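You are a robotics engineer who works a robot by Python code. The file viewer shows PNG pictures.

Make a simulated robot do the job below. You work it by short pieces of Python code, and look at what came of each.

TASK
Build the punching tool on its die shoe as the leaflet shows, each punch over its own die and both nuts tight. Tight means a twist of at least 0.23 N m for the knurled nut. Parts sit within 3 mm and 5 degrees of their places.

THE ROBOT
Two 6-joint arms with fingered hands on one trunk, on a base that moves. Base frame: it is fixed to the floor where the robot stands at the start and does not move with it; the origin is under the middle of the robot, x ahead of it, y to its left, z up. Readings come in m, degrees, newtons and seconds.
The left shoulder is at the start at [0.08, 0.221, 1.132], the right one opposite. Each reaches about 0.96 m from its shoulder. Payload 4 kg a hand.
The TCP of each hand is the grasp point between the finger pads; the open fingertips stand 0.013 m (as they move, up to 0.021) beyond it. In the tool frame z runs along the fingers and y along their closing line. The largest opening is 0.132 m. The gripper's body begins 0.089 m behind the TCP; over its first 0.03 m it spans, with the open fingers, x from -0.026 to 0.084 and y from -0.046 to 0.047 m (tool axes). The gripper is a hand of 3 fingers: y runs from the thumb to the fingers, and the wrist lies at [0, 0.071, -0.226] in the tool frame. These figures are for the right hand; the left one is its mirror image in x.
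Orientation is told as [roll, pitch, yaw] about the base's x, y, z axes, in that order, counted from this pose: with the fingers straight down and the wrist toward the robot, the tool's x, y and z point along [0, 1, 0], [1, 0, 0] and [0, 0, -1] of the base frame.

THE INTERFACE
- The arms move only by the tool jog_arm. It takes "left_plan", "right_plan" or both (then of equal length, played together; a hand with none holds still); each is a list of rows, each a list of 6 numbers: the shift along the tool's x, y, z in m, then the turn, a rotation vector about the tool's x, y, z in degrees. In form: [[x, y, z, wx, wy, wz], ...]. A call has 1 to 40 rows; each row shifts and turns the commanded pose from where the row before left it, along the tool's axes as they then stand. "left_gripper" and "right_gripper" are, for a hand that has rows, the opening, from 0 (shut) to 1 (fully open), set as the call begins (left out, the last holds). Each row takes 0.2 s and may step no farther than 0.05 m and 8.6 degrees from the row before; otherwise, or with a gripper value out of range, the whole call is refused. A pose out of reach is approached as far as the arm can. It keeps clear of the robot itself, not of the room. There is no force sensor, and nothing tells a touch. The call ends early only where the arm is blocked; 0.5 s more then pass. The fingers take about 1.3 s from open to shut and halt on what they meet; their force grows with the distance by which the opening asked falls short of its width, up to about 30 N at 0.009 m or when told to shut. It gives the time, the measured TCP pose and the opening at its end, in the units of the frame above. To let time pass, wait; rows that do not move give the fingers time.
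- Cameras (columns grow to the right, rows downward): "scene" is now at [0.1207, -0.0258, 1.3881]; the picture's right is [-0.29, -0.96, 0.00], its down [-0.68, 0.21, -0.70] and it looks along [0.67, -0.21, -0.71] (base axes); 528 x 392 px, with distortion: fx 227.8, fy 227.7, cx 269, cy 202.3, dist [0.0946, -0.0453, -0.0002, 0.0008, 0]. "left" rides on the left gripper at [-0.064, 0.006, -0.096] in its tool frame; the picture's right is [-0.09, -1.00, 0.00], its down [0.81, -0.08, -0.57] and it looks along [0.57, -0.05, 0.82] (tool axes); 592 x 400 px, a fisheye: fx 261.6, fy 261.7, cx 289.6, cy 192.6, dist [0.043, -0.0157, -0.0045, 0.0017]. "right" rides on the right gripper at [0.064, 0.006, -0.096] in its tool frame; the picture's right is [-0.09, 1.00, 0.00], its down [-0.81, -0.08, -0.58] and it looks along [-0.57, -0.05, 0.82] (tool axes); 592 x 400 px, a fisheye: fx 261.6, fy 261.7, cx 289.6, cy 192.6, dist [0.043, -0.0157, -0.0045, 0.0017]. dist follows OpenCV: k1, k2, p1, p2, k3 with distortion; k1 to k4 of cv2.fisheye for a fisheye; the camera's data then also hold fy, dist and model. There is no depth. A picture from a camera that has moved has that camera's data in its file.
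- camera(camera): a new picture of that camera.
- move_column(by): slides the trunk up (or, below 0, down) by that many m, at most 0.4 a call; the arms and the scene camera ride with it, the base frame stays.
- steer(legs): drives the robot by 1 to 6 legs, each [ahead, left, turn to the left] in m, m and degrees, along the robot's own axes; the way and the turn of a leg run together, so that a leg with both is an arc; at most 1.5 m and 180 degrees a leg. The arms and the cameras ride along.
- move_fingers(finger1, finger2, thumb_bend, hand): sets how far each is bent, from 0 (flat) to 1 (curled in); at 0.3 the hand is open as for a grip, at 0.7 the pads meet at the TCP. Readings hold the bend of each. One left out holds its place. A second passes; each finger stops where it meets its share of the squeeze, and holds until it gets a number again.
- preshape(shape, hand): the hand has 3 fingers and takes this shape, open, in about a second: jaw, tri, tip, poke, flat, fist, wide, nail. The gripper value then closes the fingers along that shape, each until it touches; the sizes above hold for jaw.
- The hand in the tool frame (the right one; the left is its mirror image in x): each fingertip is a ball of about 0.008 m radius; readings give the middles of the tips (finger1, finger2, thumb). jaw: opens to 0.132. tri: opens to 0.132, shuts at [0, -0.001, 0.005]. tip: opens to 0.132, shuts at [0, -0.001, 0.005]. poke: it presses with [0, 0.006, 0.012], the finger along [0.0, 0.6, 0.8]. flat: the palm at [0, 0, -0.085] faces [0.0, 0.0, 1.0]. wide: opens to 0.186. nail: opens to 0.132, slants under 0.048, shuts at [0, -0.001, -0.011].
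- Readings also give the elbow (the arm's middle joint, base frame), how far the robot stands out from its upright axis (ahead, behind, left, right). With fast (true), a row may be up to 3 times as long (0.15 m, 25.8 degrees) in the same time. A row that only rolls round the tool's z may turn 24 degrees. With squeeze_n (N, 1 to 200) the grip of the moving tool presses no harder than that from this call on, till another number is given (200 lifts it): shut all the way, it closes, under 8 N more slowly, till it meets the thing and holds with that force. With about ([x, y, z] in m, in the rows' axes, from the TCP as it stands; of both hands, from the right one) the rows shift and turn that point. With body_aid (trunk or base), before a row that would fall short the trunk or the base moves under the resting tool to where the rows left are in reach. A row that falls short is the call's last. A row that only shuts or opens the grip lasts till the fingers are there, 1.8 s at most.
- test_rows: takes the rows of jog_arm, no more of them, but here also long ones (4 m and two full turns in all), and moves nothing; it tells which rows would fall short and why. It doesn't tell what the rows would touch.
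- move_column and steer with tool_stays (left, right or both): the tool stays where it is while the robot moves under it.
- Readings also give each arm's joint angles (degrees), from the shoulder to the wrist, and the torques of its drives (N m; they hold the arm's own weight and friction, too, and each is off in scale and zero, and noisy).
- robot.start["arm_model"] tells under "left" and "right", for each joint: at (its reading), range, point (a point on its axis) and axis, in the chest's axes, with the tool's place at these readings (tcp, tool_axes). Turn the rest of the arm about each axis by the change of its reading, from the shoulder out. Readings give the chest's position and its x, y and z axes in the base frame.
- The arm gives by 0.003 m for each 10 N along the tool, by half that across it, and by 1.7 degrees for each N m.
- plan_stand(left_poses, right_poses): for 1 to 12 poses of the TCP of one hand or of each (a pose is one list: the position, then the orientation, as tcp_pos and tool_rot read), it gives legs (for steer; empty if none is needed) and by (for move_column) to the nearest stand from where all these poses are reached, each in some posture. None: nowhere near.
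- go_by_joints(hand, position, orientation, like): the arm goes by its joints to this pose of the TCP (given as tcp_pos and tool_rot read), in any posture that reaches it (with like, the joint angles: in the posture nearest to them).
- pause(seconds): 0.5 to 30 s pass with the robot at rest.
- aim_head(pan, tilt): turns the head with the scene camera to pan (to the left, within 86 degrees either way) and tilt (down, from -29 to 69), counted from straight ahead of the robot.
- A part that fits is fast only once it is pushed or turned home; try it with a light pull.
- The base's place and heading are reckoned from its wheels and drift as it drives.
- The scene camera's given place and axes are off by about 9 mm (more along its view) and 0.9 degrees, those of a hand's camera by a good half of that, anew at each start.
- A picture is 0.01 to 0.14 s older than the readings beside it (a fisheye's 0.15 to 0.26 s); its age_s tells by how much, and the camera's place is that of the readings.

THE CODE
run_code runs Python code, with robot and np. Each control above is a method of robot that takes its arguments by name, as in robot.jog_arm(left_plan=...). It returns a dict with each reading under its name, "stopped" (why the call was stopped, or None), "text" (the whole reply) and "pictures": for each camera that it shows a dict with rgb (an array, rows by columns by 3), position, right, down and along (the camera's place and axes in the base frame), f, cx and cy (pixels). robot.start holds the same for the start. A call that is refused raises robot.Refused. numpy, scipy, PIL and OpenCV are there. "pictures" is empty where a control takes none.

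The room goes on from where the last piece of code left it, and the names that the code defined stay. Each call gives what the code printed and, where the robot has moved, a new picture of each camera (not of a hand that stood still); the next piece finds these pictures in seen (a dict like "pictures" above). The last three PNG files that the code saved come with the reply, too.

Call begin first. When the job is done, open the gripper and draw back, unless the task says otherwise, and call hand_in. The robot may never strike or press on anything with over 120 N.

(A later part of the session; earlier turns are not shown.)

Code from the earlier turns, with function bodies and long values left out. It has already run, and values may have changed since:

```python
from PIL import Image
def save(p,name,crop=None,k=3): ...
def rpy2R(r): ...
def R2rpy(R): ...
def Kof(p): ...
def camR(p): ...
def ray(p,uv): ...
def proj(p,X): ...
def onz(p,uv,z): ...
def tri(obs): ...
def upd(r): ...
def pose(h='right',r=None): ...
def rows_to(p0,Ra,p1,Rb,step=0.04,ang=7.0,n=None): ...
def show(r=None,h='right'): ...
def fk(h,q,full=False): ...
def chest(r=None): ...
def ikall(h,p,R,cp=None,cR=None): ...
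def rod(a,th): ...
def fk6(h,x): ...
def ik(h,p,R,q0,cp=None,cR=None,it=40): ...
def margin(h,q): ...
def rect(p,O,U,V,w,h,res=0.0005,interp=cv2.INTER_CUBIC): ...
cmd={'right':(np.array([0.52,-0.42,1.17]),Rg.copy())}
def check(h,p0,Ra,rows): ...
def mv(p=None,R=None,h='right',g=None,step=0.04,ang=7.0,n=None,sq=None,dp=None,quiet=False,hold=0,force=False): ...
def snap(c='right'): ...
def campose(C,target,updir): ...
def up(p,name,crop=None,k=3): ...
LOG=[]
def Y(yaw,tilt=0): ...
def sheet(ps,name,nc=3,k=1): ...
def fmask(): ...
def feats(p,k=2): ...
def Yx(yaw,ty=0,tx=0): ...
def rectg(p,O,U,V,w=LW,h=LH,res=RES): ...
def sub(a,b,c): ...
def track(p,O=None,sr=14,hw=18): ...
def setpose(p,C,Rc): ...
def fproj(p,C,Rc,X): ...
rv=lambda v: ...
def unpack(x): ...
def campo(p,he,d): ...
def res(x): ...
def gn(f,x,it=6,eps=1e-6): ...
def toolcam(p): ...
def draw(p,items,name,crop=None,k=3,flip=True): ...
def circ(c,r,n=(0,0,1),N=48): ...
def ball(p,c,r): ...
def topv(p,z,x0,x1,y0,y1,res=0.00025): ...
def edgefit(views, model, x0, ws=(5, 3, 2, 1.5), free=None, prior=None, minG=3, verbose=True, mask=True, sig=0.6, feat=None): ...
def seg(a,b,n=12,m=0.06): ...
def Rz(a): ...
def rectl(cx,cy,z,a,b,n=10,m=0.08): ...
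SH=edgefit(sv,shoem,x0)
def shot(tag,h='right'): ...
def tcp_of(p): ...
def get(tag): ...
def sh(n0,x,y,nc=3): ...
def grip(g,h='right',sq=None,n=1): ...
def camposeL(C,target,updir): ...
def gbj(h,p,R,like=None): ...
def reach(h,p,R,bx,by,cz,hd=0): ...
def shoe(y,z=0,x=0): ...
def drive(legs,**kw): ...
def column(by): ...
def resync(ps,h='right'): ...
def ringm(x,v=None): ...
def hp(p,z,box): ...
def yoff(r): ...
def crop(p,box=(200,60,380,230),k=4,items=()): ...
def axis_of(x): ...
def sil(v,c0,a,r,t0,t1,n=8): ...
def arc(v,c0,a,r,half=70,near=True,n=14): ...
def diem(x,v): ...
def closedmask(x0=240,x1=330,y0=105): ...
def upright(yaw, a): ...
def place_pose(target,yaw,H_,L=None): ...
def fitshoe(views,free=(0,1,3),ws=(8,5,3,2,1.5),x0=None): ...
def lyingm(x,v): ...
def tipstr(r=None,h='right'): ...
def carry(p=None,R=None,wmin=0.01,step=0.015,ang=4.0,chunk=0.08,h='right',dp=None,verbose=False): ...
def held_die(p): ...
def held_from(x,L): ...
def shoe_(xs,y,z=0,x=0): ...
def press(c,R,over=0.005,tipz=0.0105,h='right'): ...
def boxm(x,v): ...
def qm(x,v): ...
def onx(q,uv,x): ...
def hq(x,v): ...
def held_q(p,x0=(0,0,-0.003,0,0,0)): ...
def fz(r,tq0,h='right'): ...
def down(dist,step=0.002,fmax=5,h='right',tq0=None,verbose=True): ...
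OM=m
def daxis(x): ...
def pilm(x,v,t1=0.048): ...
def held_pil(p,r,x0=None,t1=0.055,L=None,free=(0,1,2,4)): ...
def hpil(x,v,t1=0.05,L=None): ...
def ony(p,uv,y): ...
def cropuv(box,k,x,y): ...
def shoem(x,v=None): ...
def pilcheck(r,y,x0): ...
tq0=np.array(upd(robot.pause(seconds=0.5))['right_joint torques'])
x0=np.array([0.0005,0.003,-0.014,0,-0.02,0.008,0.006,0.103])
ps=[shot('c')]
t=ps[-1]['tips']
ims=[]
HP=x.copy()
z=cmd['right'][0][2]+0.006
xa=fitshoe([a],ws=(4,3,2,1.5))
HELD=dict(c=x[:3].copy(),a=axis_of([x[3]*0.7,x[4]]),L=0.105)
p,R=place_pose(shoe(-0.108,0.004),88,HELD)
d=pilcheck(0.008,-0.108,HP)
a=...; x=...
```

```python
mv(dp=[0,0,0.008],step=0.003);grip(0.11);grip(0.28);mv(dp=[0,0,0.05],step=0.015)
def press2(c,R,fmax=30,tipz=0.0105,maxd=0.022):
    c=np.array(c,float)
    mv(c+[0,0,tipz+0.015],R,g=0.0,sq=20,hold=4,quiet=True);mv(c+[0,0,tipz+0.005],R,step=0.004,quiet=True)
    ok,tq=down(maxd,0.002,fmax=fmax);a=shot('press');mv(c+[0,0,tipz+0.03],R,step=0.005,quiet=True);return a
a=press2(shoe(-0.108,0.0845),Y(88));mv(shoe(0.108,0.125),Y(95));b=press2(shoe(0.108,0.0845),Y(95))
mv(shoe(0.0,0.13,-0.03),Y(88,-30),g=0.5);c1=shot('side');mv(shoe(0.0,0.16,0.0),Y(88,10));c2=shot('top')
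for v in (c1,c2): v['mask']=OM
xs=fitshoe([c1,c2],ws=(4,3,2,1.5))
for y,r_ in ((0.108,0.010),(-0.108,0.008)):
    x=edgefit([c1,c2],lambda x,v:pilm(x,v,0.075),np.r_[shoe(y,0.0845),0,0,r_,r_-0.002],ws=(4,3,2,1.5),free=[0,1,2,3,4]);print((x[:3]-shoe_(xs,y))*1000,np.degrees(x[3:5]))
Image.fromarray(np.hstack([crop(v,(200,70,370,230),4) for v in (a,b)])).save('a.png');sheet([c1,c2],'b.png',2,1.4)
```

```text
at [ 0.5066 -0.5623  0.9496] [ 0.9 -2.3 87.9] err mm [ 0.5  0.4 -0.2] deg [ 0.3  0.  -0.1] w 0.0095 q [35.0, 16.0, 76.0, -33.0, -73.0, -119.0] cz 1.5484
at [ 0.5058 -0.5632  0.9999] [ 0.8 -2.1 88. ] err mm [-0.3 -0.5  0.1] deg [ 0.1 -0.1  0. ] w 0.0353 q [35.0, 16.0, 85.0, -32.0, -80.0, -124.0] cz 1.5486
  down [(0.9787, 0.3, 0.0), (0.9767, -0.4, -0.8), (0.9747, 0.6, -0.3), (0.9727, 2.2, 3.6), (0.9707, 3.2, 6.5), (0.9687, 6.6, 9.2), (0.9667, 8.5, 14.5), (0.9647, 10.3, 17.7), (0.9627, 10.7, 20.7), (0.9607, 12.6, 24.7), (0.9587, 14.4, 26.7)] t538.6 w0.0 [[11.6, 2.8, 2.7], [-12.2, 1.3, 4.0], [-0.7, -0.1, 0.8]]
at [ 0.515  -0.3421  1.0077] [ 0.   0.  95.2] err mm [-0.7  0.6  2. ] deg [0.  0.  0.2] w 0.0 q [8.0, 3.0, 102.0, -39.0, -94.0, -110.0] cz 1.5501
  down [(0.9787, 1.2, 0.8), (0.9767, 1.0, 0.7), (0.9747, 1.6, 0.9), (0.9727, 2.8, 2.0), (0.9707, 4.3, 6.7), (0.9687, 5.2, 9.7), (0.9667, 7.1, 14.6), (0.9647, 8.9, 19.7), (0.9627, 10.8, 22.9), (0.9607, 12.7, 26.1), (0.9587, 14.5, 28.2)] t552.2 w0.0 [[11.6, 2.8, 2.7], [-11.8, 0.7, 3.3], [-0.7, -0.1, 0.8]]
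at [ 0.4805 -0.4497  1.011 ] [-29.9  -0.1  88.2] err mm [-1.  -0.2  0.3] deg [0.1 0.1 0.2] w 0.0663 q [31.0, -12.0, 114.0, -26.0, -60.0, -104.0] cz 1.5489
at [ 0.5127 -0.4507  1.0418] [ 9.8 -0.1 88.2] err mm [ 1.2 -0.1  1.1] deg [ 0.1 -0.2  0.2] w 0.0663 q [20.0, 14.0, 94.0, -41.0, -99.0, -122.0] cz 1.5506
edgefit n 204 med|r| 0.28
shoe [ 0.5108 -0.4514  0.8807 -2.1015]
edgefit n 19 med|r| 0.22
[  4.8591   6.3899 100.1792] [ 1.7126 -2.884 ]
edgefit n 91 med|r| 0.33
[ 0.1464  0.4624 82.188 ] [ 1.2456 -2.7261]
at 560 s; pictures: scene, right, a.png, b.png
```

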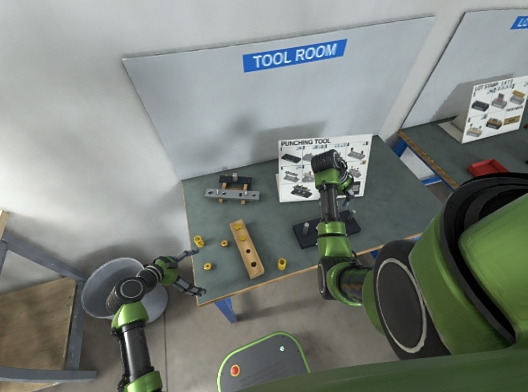

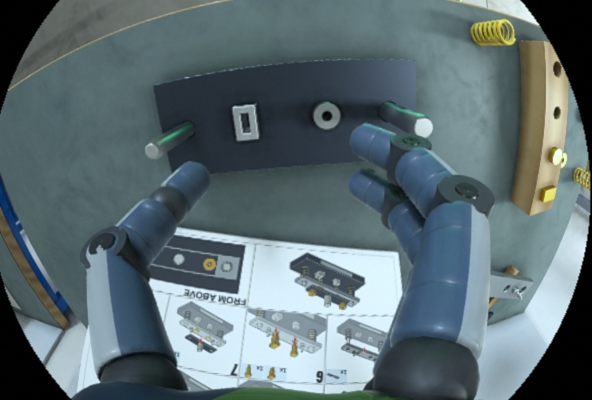

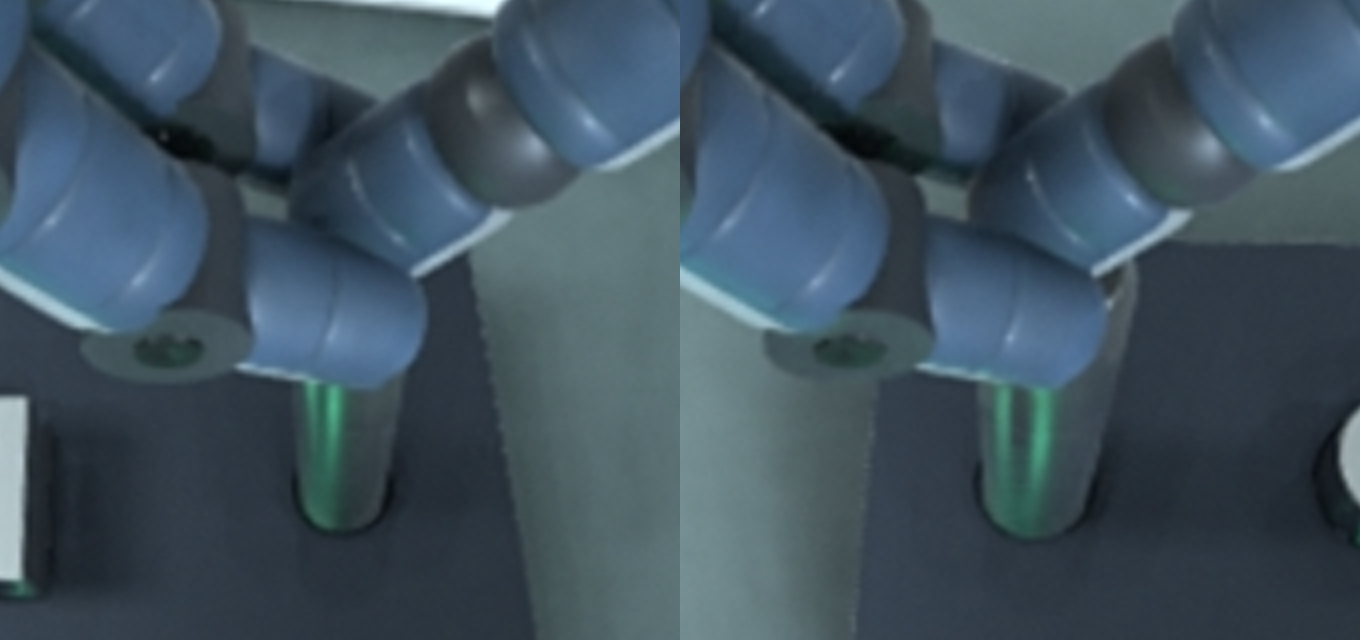

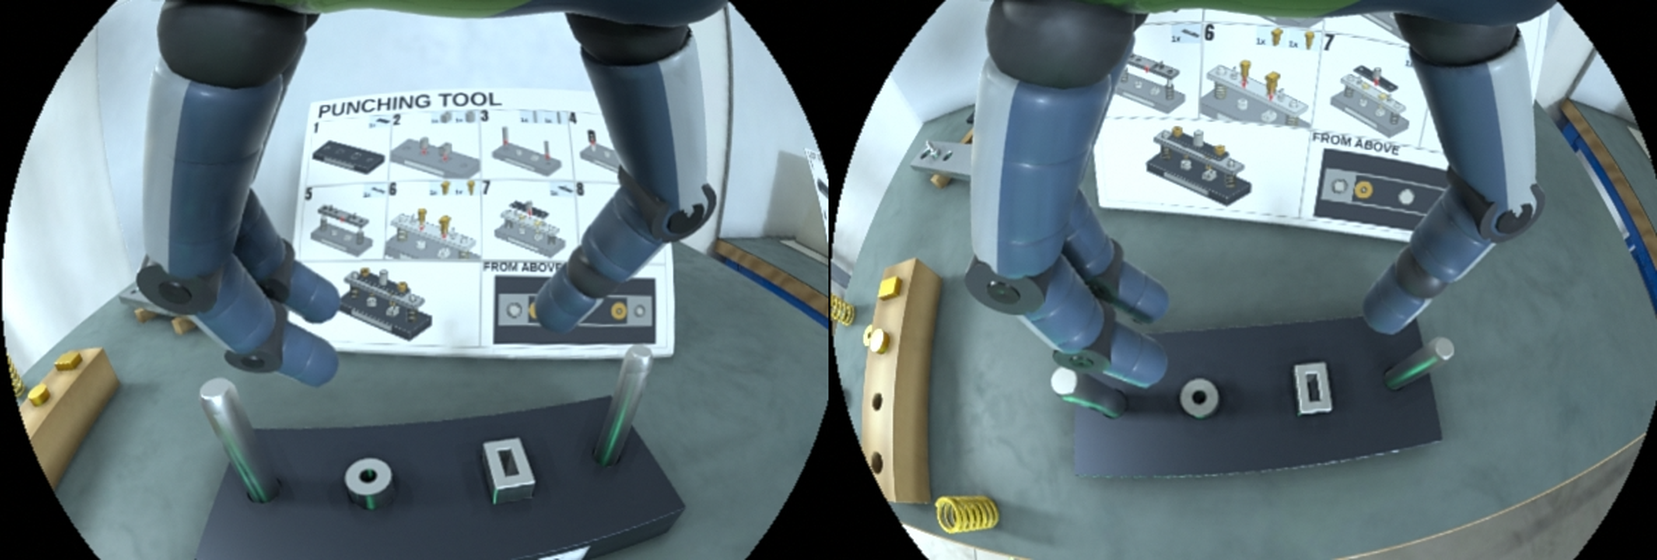

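```python
def cu(x,y,k=1.4,i=0): return (591-(x/k-592*i),399-y/k)
for v in (c1,c2): v['mask']=None
PT_={}
for y,r_,a_,b_ in ((0.108,0.010,(216,387),(1064,379)),(-0.108,0.008,(640,352),(1443,349))):
    X,e=tri([(c1,cu(*a_)),(c2,cu(*b_,i=1))])
    x=edgefit([c1,c2],lambda x,v:[circ(x[:3],x[3],N=24)],np.r_[X,r_-0.002],ws=(2,1.5),free=[0,1,2]);print(e,(X-shoe_(xs,y))*1000,(x[:3]-shoe_(xs,y))*1000)
n0=len(LOG)
mv([0.50,-0.30,1.04],Y(100))
for p,R in [([0.46,-0.22,0.99],Y(100,5)),([0.41,-0.22,0.96],Y(120,-30)),([0.43,-0.20,0.955],Y(120))]:
    mv(p,R,g=0.4);shot('spA')
resync(LOG[n0:])
sheet(LOG[n0:],'a.png')
```

```text
edgefit n 46 med|r| 0.39
[0.0, 0.0] [ 1.8277  0.1307 80.9807] [ 0.7708  0.179  81.9936]
edgefit n 40 med|r| 0.34
[0.8, 0.7] [-0.1868  0.3919 80.742 ] [-0.1987  0.7849 82.5505]
at [ 0.4971 -0.2992  1.0422] [ -0.1   0.3 100.1] err mm [-2.9  0.8  2.2] deg [-0.3 -0.2  0.1] w 0.0663 q [2.0, 0.0, 112.0, -40.0, -100.0, -113.0] cz 1.5486
at [ 0.4564 -0.221   0.9918] [  4.9   0.4 100.2] err mm [-3.6 -1.   1.8] deg [-0.4 -0.2  0.2] w 0.052 q [-12.0, -3.0, 107.0, -42.0, -105.0, -101.0] cz 1.5486
at [ 0.4082 -0.2205  0.9606] [-30.1  -0.2 120.3] err mm [-1.8 -0.5  0.6] deg [0.2 0.  0.3] w 0.0522 q [-1.0, -34.0, 120.0, -31.0, -47.0, -94.0] cz 1.5486
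at [ 0.4287 -0.1991  0.9548] [  0.2  -0.1 120.1] err mm [-1.3  0.9 -0.2] deg [-0.   0.2  0.1] w 0.0522 q [-16.0, -14.0, 111.0, -39.0, -87.0, -105.0] cz 1.5501
resync [-2.4 -0.4  0.5] [0.01 0.06 0.25]
at 567 s; pictures: scene, right, a.png
```

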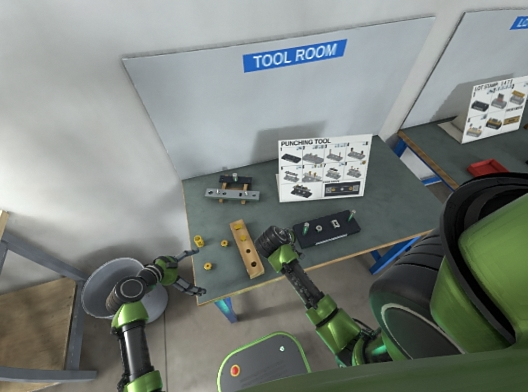

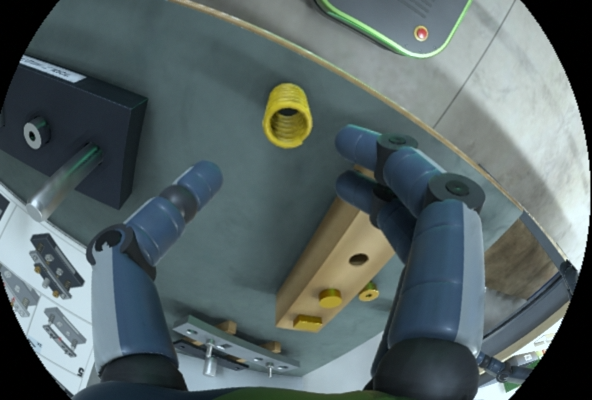

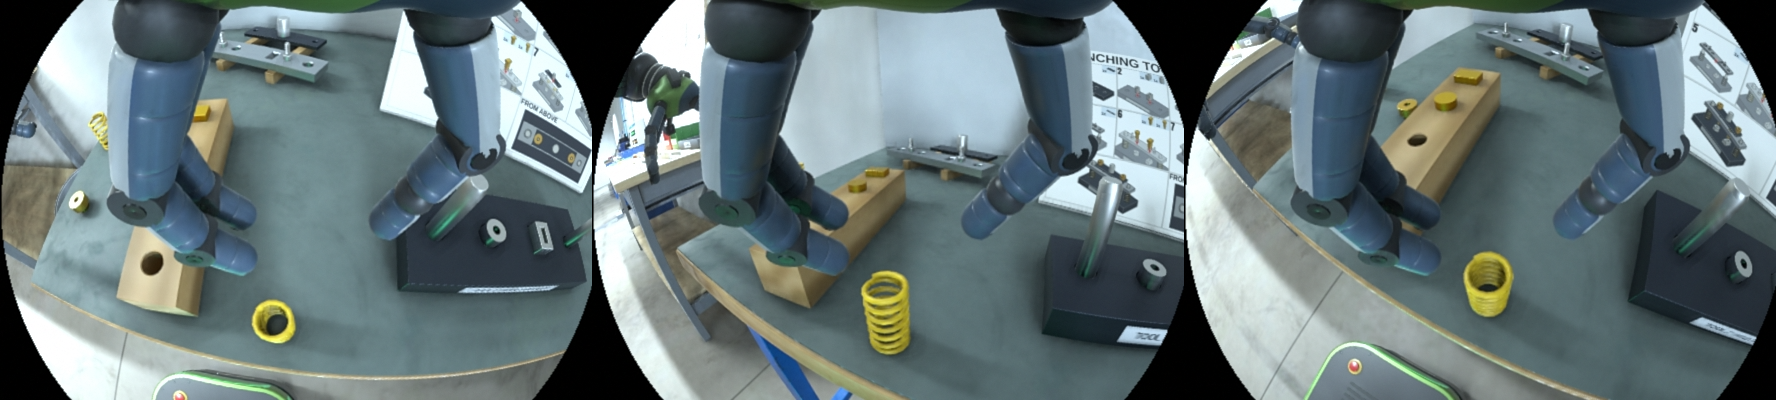

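```python
yel=lambda im:np.clip(im[...,0].astype(float)-im[...,2].astype(float),0,90)[...,None]*1.5
vs=LOG[n0:n0+3]
for v in vs: v['mask']=None
X,e=tri([sh(n0,273,322),sh(n0,886,284),sh(n0,1488,271)]);print(X,e)
def sprm(x,v):
    a=np.array([0,0,-1.]);c=x[:3]
    return [arc(v,c,a,x[3],80,near=False),arc(v,np.r_[c[:2],0.852],a,x[3],70)]+sil(v,c,a,x[3],0.002,c[2]-0.853,16)
SA=edgefit(vs,sprm,np.r_[X,0.016],ws=(3,2,1.5),feat=yel,sig=1.0);print(SA)
ims=[]
for p in vs:
    u=proj(p,SA[:3]-[0,0,0.025]).astype(int);ims.append(draw(p,[(l,(255,0,0)) for l in sprm(SA,p)]+[(circ(SA[:3],0.012),(0,0,255))],None,(u[0]-45,u[1]-55,u[0]+45,u[1]+55),6))
Image.fromarray(np.hstack(ims)).save('a.png')
```

```text
[ 0.4217 -0.1993  0.9079] [2.1, 1.8, 3.7]
edgefit n 171 med|r| 0.37
[ 0.4219 -0.1986  0.9057  0.0151]
at 567 s; pictures: a.png
```

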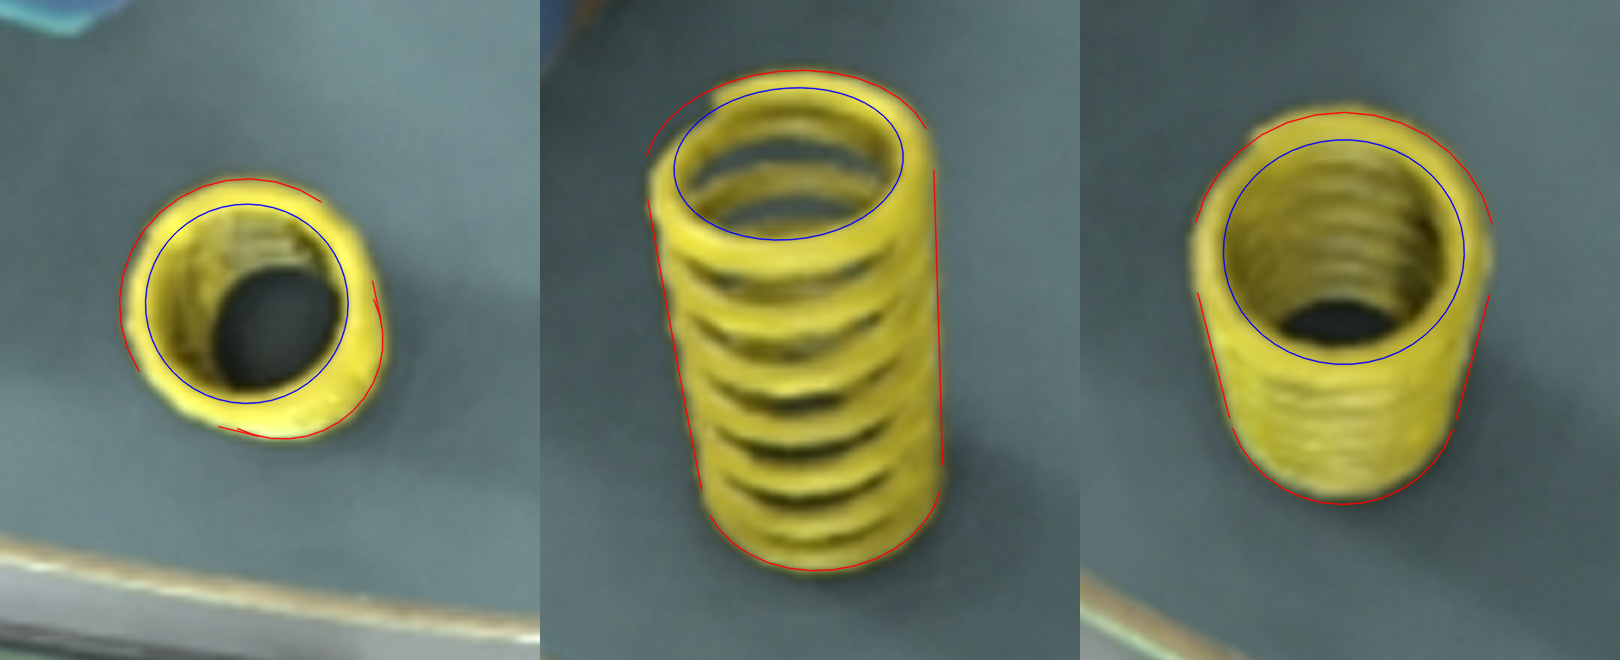

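```python
def hspr(x,v):
    a=axis_of(x[3:5]);c=x[:3];r=0.0151
    s1=sil(v,c,a,r,0.024,0.051,10);s2=sil(v,c,a,r,0.046,0.052,3);s3=sil(v,c,a,r,0.0,0.005,3);i=0 if s1[0][0,1]<s1[1][0,1] else 1
    return [arc(v,c,a,r,85,near=False),arc(v,c+a*0.0537,a,r,55),s1[i],s3[0],s3[1]]
def held_spr(p,z0=-0.008):
    q=toolcam(p);q['mask']=None
    x=edgefit([q],hspr,[0,0.001,z0,0,0],ws=(5,3,2,1.5),feat=yel,sig=1.0,prior=lambda y:[(y[2]-z0)/0.0005],verbose=False);print(p['tag'],(x[:3]*1000).round(1),np.degrees(x[3:5]).round(1));return x,q
def pick_spring(S,yaw):
    R=Y(yaw);c=np.array([S[0],S[1],0.898])-R[:,1]*yoff(0.015)-R[:,0]*0.0004
    mv(c+[0,0,0.03],R,g=0.36);mv(c,R,step=0.008);ps=[shot('pre')]
    x,q=held_spr(ps[0]);d=R[:,0]*(x[0]+x[3]*0.012-0.0004)+R[:,1]*(x[1]+x[4]*0.012-0.0012)
    if np.linalg.norm(d)>0.0008: mv(dp=d)
    grip(0,sq=15);print(tipstr());ps.append(shot('c'))
    mv(dp=[0,0,0.004]);upd(robot.pause(seconds=2));print(tipstr());ps.append(shot('h'))
    ims=[]
    for p in ps:
        x,q=held_spr(p);ims.append(crop(q,(220,80,350,240),4,[(l,(255,0,0)) for l in hspr(x,q)]))
    Image.fromarray(np.hstack(ims)).save('a.png');return x
HS=pick_spring(SA,115)
```

```text
at [ 0.4253 -0.1989  0.9287] [  0.    0.  114.9] err mm [2.6 0.5 0.7] deg [ 0.   0.  -0.1] w 0.0436 q [-17.0, -13.0, 106.0, -40.0, -87.0, -98.0] cz 1.5501
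at [ 0.4224 -0.1985  0.8988] [  0.1   0.  114.8] err mm [-0.3  0.9  0.8] deg [-0.   0.1 -0.2] w 0.0452 q [-17.0, -13.0, 101.0, -40.0, -83.0, -95.0] cz 1.5501
pre [ 0.8  0.5 -8. ] [ 0.2 -0.4]
at [ 0.4242 -0.1988  0.8972] [  0.    0.  114.8] err mm [ 1.6  1.5 -0.8] deg [ 0.   0.  -0.2] w 0.0452 q [-16.0, -13.0, 101.0, -40.0, -83.0, -95.0] cz 1.5501
t572.2 w20.7 [[12.2, 20.9, 5.1], [-12.2, 17.8, 5.1], [-0.3, -19.8, 3.3]]
at [ 0.4236 -0.1987  0.9021] [  0.    0.  114.8] err mm [1.  1.6 0.1] deg [ 0.   0.  -0.2] w 0.021 q [-16.0, -13.0, 101.0, -40.0, -84.0, -95.0] cz 1.5501
t575.5 w21.0 [[12.2, 20.9, 5.1], [-12.5, 16.2, 5.0], [-0.3, -19.8, 3.3]]
pre [ 0.8  0.5 -8. ] [ 0.2 -0.4]
c [ 0.3  1.4 -8. ] [-0.5 -1.4]
h [ 0.3  1.3 -8.1] [-0.3 -1.1]
at 576 s; pictures: scene, right, a.png
```

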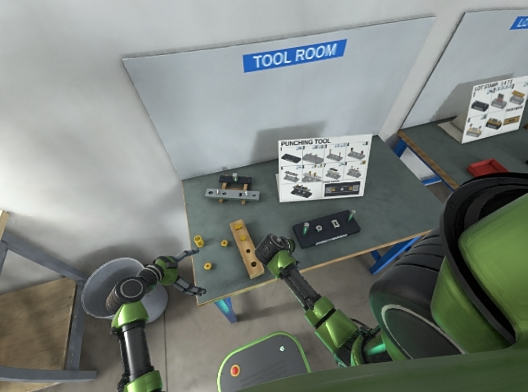

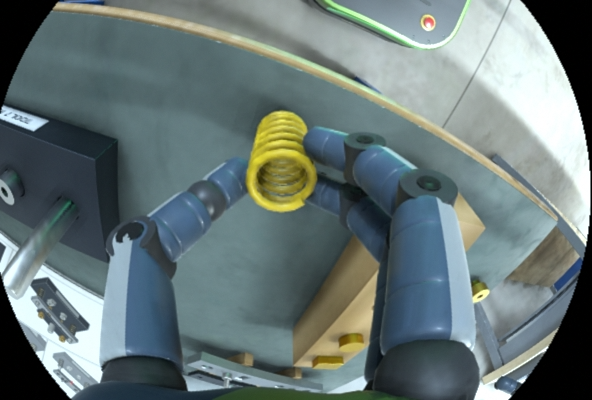

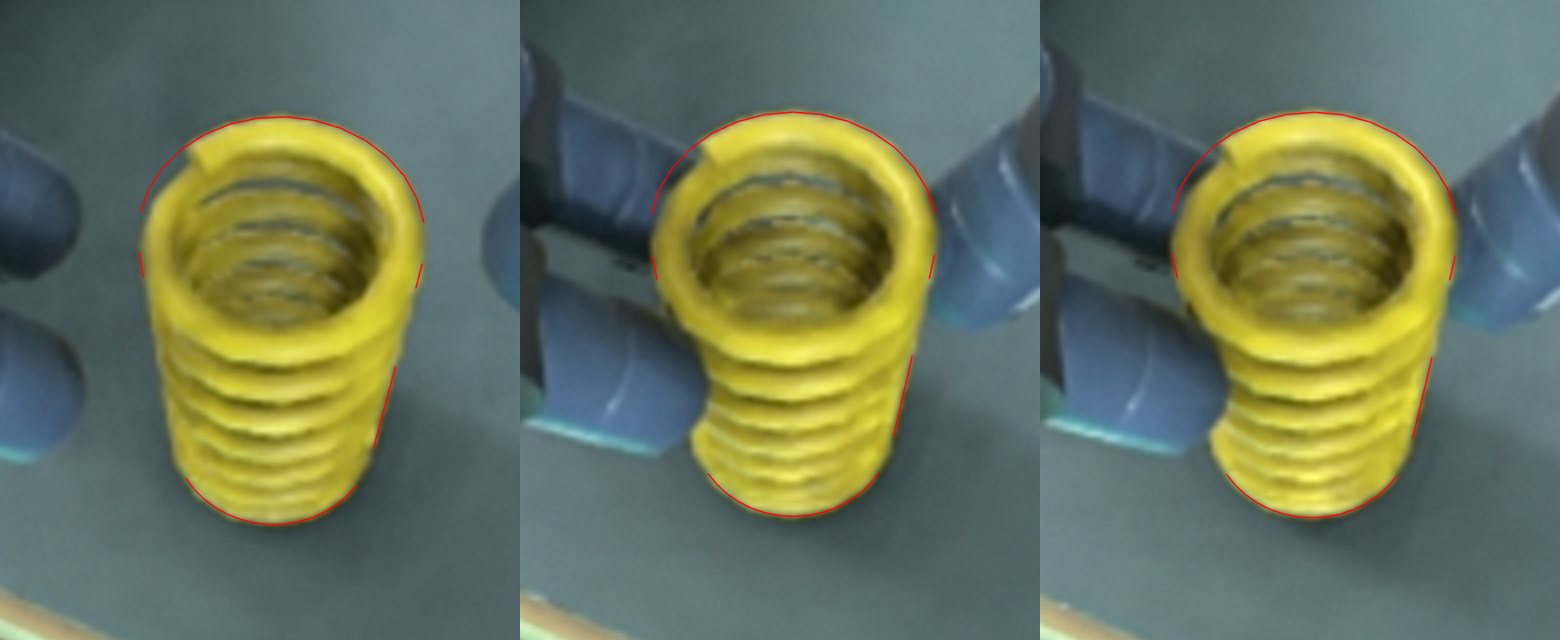

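```python
def spring_over(y,r_,yaw,HS):
    H_=dict(c=HS[:3].copy(),a=axis_of(HS[3:5]),L=0.0557)
    p,R=place_pose(shoe(y,0.0845+0.035,0.0),yaw,H_);carry(p,R,step=0.01)
    a=shot('s_hi');a['mask']=closedmask(y0=90);xa=fitshoe([a],ws=(4,3,2,1.5))
    x,q=held_spr(a);H_=dict(c=x[:3].copy(),a=axis_of(x[3:5]),L=0.0557)
    # the pillar top, seen just below the spring
    a['mask']=None;top=shoe_(xa,y,0.0835)
    t=edgefit([a],lambda x,v:[arc(v,x[:3],np.array([0,0,1.]),r_-0.002,100)],top,ws=(3,2,1.5),free=[0,1]);print('pillar top off',(t-top)*1000)
    pt,Rt=tcp_of(a);bot=pt+Rt@(x[:3]+axis_of(x[3:5])*0.0557);d=bot-top;print('bottom - top',d*1000,'axis',Rt@axis_of(x[3:5]))
    draw(a,[(circ(top,r_-0.002),(0,255,0))]+[(l@Rt.T+pt,(255,0,0)) for l in hspr(x,q)],'a.png',(220,60,350,230),6)
    return d,top,t
carry([0.48,-0.21,0.91],Y(110),step=0.008);carry([0.60,-0.26,0.945],Y(100),step=0.01);carry([0.60,-0.52,0.945],Y(90),step=0.012);carry([0.58,-0.55,1.04],Y(88),step=0.012)
d,top,t=spring_over(-0.108,0.008,88,HS)
```

```text
at [ 0.481  -0.209   0.9092] [  0.2   0.  109.9] err mm [ 1.   1.  -0.8] deg [-0.1  0.2 -0.1] w 0.021 q [-12.0, -4.0, 94.0, -40.0, -86.0, -96.0] cz 1.5501
   t578.1 w21.0 [[12.2, 20.9, 5.1], [-12.5, 16.2, 5.0], [-0.3, -19.8, 3.3]]
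at [ 0.6005 -0.2594  0.9434] [  0.    0.1 100.2] err mm [ 0.5  0.6 -1.6] deg [-0.1 -0.   0.2] w 0.021 q [-3.0, 15.0, 77.0, -40.0, -88.0, -96.0] cz 1.549
   t582.0 w21.0 [[12.2, 20.9, 5.1], [-12.5, 16.2, 5.0], [-0.3, -19.8, 3.3]]
at [ 0.5996 -0.5213  0.9452] [-0.2  0.1 89.7] err mm [-0.4 -1.3  0.2] deg [-0.1 -0.2 -0.3] w 0.0213 q [26.0, 26.0, 61.0, -38.0, -72.0, -108.0] cz 1.5484
   t589.2 w21.3 [[11.8, 20.0, 5.4], [-12.5, 16.2, 5.0], [-0.3, -19.8, 3.3]]
at [ 0.5813 -0.5494  1.0402] [-0.1  0.  88. ] err mm [1.3 0.6 0.2] deg [-0.  -0.1  0. ] w 0.0212 q [29.0, 25.0, 78.0, -35.0, -84.0, -119.0] cz 1.5484
   t592.3 w21.2 [[12.4, 18.7, 4.3], [-12.5, 16.2, 5.0], [-0.3, -19.8, 3.3]]
at [ 0.508  -0.5599  1.0467] [ 0.2 -1.2 88. ] err mm [ 0.6 -0.2 -1.1] deg [ 0.1 -0.1  0. ] w 0.0212 q [35.0, 17.0, 92.0, -32.0, -86.0, -127.0] cz 1.5497
   t594.3 w21.2 [[12.4, 18.7, 4.3], [-12.5, 16.2, 5.0], [-0.3, -19.8, 3.3]]
edgefit n 90 med|r| 0.22
shoe [ 0.5096 -0.4511  0.8807 -2.0887]
s_hi [ 0.1  0.9 -7.5] [ 0.3 -1. ]
edgefit n 14 med|r| 0.27
pillar top off [-1.1682  0.3767  0.    ]
bottom - top [ 2.051   0.8446 34.7359] axis [-0.0092  0.0037 -1.    ]
at 595 s; pictures: scene, right, a.png
```

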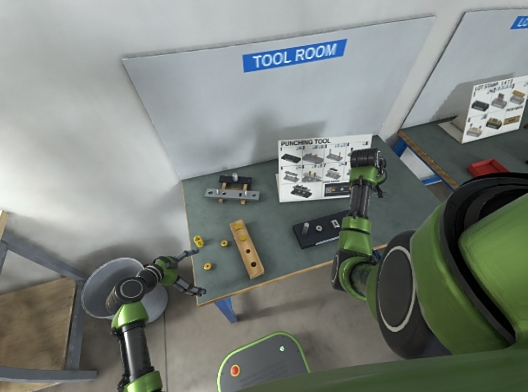

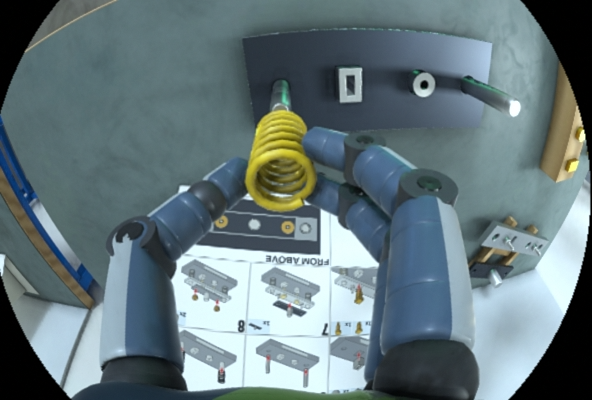

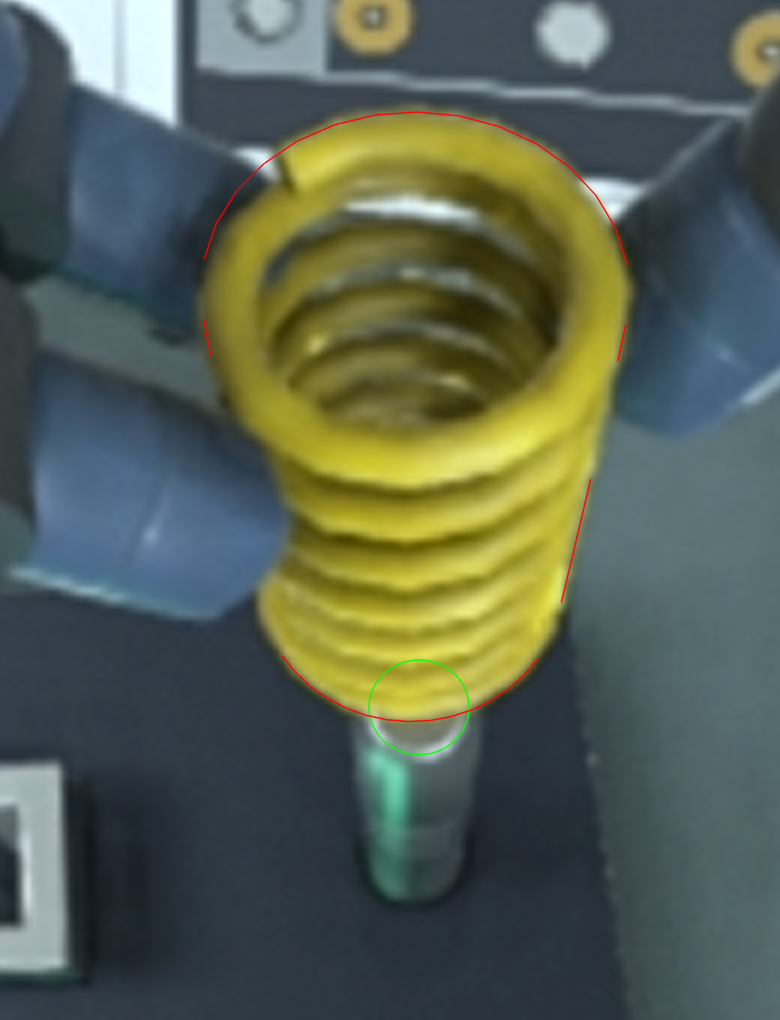

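```python
mv(dp=[-d[0],-d[1],-0.030],step=0.008)
z0=cmd['right'][0][2]
ok,tq=down(0.020,0.0025,fmax=4)
if ok: ok,tq=down(0.060,0.006,fmax=4)
if ok: ok,tq=down(0.014,0.002,fmax=4)
print(ok,'travel',z0-cmd['right'][0][2]);a=shot('s_in');x,q=held_spr(a);pt,Rt=tcp_of(a);print('top',pt+Rt@x[:3])
draw(a,[],'a.png',(200,70,370,260),5)
```

```text
at [ 0.5064 -0.5612  1.0174] [ 0.2 -1.2 88. ] err mm [ 1.  -0.6 -0.4] deg [ 0.1 -0.1  0. ] w 0.0212 q [35.0, 16.0, 88.0, -32.0, -82.0, -124.0] cz 1.5497
  down [(1.0153, 0.3, 0.9), (1.0128, 1.1, -0.6), (1.0103, 0.6, -0.0), (1.0078, 1.0, 0.9), (1.0053, 1.1, -0.3), (1.0028, -0.6, -0.8), (1.0003, 0.8, 0.4), (0.9978, -0.1, -0.8)] t601.7 w21.2 [[12.4, 18.7, 4.3], [-12.5, 16.2, 5.0], [-0.3, -19.8, 3.3]]
  down [(0.9918, 0.7, 1.5), (0.9858, 1.4, 0.4), (0.9798, 0.0, 1.7), (0.9738, 0.7, 2.0), (0.9678, 0.9, 1.7), (0.9618, 1.2, 1.2), (0.9558, 0.4, 0.8), (0.9498, 0.0, 1.6), (0.9438, 0.6, 0.6), (0.9378, -0.7, 0.2)] t608.9 w20.4 [[12.4, 18.7, 4.3], [-11.6, 15.2, 3.6], [0.0, -20.1, 5.4]]
  down [(0.9358, 0.6, -0.9), (0.9338, 0.4, 0.5), (0.9318, -0.2, -0.8), (0.9298, 0.6, -0.8), (0.9278, 0.7, -1.0), (0.9258, 0.4, 2.6), (0.9238, 2.2, 5.2)] t613.6 w20.6 [[12.4, 18.7, 4.3], [-11.7, 16.6, 5.0], [-0.3, -19.6, 3.8]]
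False travel 0.09399999999999964
s_in [ 0.5  0.6 -8. ] [ 0.4 -0.4]
top [ 0.5057 -0.5592  0.9337]
at 614 s; pictures: scene, right, a.png
```

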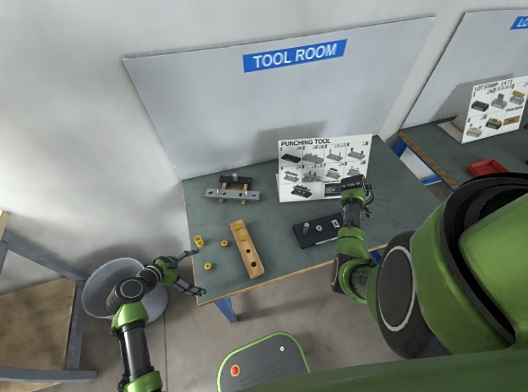

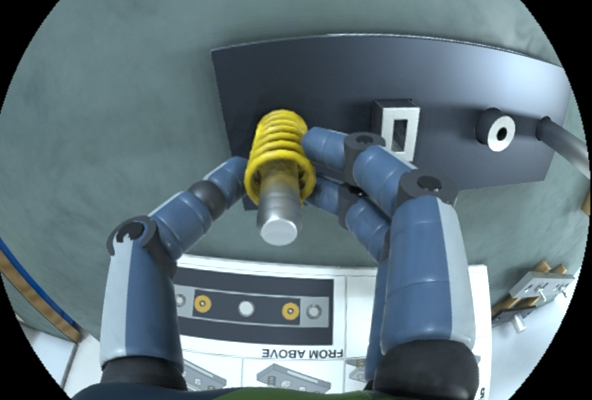

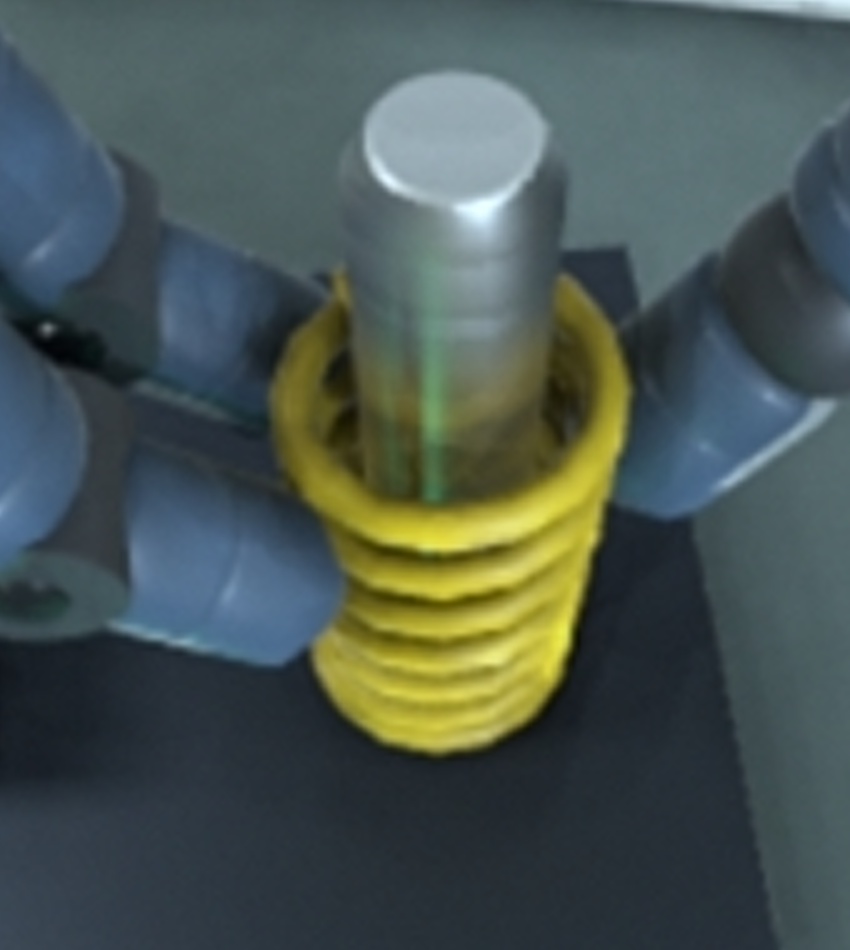

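```python
mv(dp=[0,0,0.002]);grip(0.22);grip(0.36);mv(dp=[0,0,0.11],step=0.015)
mv([0.42,0.42,1.03],rpy2R([25,2,168]),h='left')
mv([0.56,-0.30,1.05],Y(100));mv([0.60,0.02,1.03],Y(130))
n0=len(LOG)
for p,R in [([0.645,0.08,0.98],Y(130,5)),([0.62,0.07,0.96],Y(130,-30)),([0.64,0.10,0.945],Y(130))]:
    mv(p,R);shot('spB')
resync(LOG[n0:])
vs=LOG[n0:n0+3]
for v in vs: v['mask']=None
SB=edgefit(vs,sprm,np.r_[0.6405,0.099,0.9057,0.015],ws=(7,4,3,2,1.5),feat=yel,sig=1.0);print(SB)
ims=[]
for p in vs:
    u=proj(p,SB[:3]-[0,0,0.025]).astype(int);ims.append(draw(p,[(l,(255,0,0)) for l in sprm(SB,p)]+[(circ(SB[:3],0.012),(0,0,255))],None,(u[0]-45,u[1]-55,u[0]+45,u[1]+55),6))
Image.fromarray(np.hstack(ims)).save('a.png')
```

```text
at [ 0.5063 -0.5595  0.9263] [ 0.2 -1.1 88. ] err mm [0.9 1.1 0.5] deg [ 0.  -0.1  0. ] w 0.0206 q [35.0, 16.0, 73.0, -34.0, -70.0, -116.0] cz 1.5498
at [ 0.5046 -0.5588  1.0364] [ 0.2 -1.1 88. ] err mm [-0.8  1.8  0.6] deg [ 0.  -0.1  0. ] w 0.0472 q [35.0, 16.0, 91.0, -32.0, -85.0, -126.0] cz 1.5499
at [0.4182 0.4219 1.0292] [ 25.   2. 168.] err mm [-1.8  1.9 -0.8] deg [0. 0. 0.] w 0.132 q [51.0, 3.0, 102.0, 49.0, -99.0, 137.0] cz 1.5491
at [ 0.5597 -0.2969  1.0488] [ 0.2  0.1 99.6] err mm [-0.3  3.1 -1.2] deg [-0.1  0.2 -0.4] w 0.0472 q [1.0, 10.0, 101.0, -40.0, -100.0, -112.0] cz 1.5491
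at [0.6004 0.0222 1.0319] [ -0.1   0.1 129.5] err mm [0.4 2.2 1.9] deg [-0.  -0.1 -0.5] w 0.0472 q [-34.0, 24.0, 78.0, -40.0, -96.0, -102.0] cz 1.5491
at [0.645  0.0825 0.9798] [  4.8   0.  129.9] err mm [ 0.   2.5 -0.2] deg [ 0.1 -0.2 -0.1] w 0.0472 q [-36.0, 46.0, 33.0, -41.0, -82.0, -88.0] cz 1.5486
at [0.6222 0.0713 0.9598] [-30.    0.1 129.9] err mm [ 2.2  1.3 -0.2] deg [-0.1 -0.1 -0.1] w 0.0472 q [-36.0, 13.0, 77.0, -43.0, -65.0, -73.0] cz 1.5489
at [0.6413 0.1016 0.9448] [  0.   -0.1 129.8] err mm [ 1.3  1.6 -0.2] deg [ 0.1  0.1 -0.2] w 0.0472 q [-38.0, 47.0, 24.0, -42.0, -74.0, -79.0] cz 1.5502
resync [ 0.9  1.4 -0.3] [ 0.06 -0.05 -0.13]
edgefit n 170 med|r| 0.18
[0.6384 0.0999 0.905  0.0151]
at 632 s; pictures: scene, right, left, a.png
```

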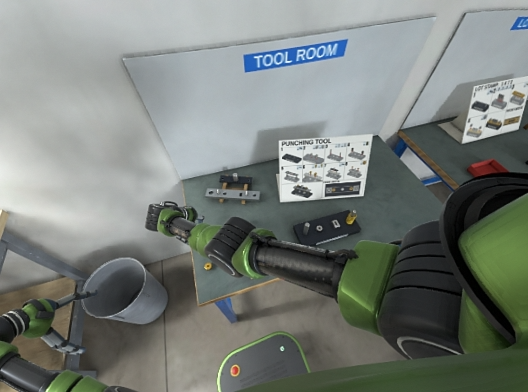

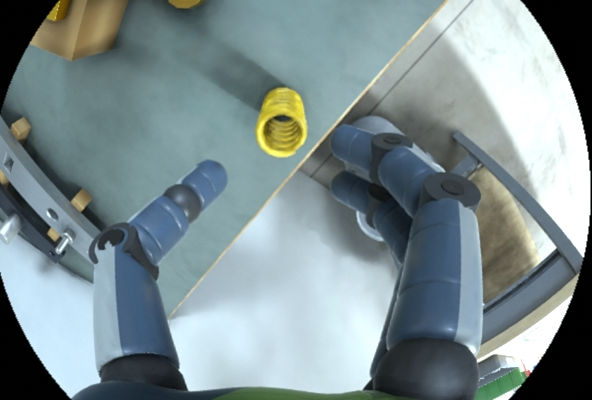

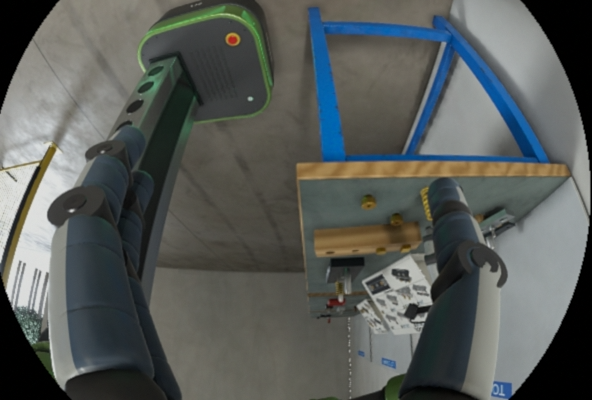

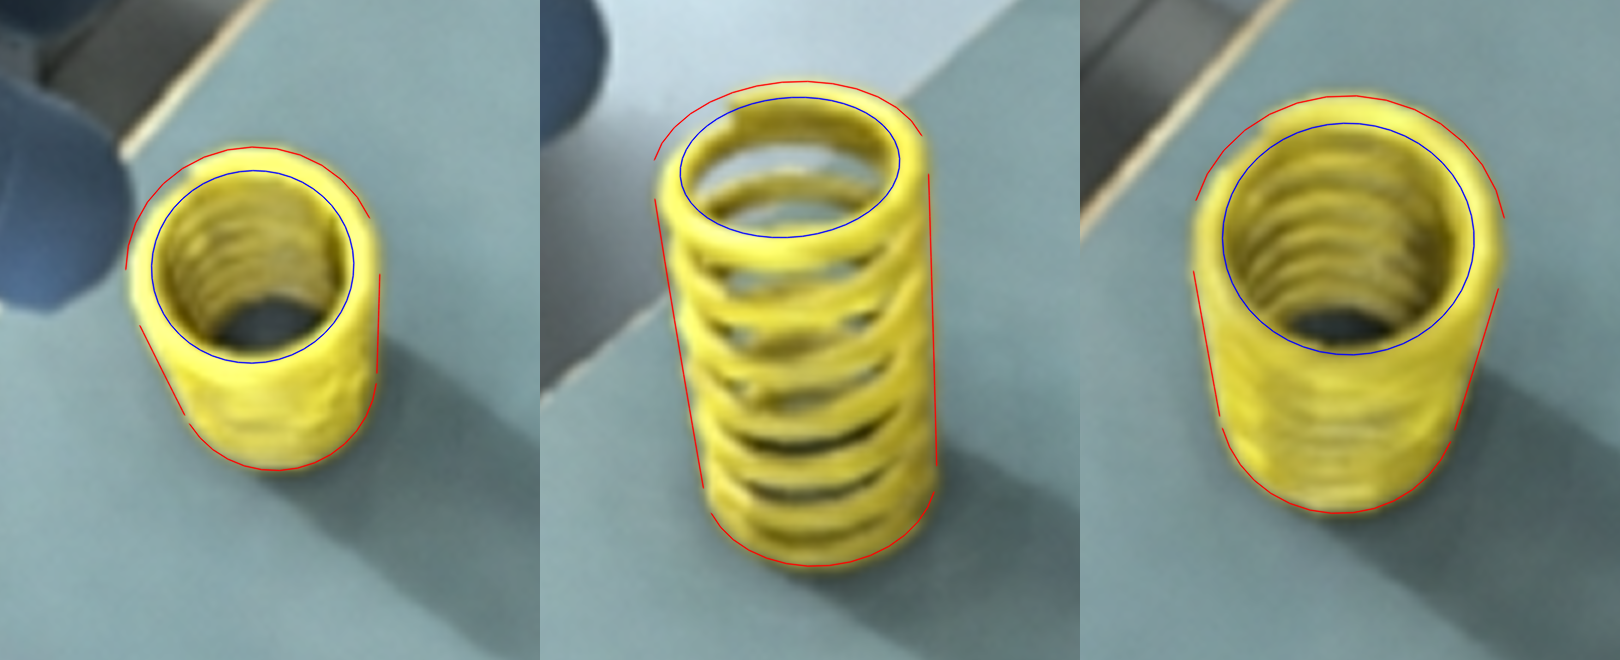

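```python
mv(dp=[0,0,0.07]);column(-0.06)
HS=pick_spring(SB,135)
```

```text
at [0.6412 0.1004 1.0149] [  0.   -0.1 129.8] err mm [ 0.3 -1.   0.2] deg [ 0.   0.1 -0.1] w 0.0472 q [-37.0, 39.0, 50.0, -40.0, -88.0, -91.0] cz 1.5502
right resid [0.8 0.1 2.1]
left resid [-1.6  2.3 -0.2]
[0.0341, 0.0028, 1.4889] None
at [0.6388 0.0987 0.9286] [  0.   -0.1 134.8] err mm [-0.7 -0.7  0.6] deg [ 0.1  0.1 -0.2] w 0.0472 q [-37.0, 38.0, 48.0, -40.0, -82.0, -93.0] cz 1.489
at [0.6398 0.0987 0.8993] [ -0.1  -0.1 134.8] err mm [ 0.3 -0.7  1.3] deg [ 0.1 -0.  -0.2] w 0.0472 q [-37.0, 40.0, 39.0, -41.0, -77.0, -88.0] cz 1.489
pre [-1.3  1.6 -6.1] [ 0.6 -0.3]
at [0.642  0.1005 0.8997] [ -0.1  -0.1 134.8] err mm [ 1.6 -0.3  1.7] deg [ 0.1 -0.  -0.2] w 0.0472 q [-37.0, 41.0, 38.0, -41.0, -76.0, -88.0] cz 1.489
t639.6 w21.8 [[11.1, 20.3, 5.5], [-11.7, 17.9, 4.9], [-0.3, -18.0, 4.4]]
at [0.6398 0.0991 0.9026] [ -0.1  -0.1 134.8] err mm [-0.6 -1.7  0.6] deg [ 0.1 -0.  -0.2] w 0.0207 q [-37.0, 41.0, 39.0, -41.0, -77.0, -88.0] cz 1.489
t643.1 w20.7 [[11.1, 20.3, 5.5], [-11.2, 16.6, 4.7], [-0.3, -18.0, 4.4]]
pre [-1.3  1.6 -6.1] [ 0.6 -0.3]
c [-0.   2.2 -5.9] [ 0.2 -1.9]
h [-0.   2.2 -5.7] [-0.5 -1.7]
at 644 s; pictures: scene, right, left, a.png
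```

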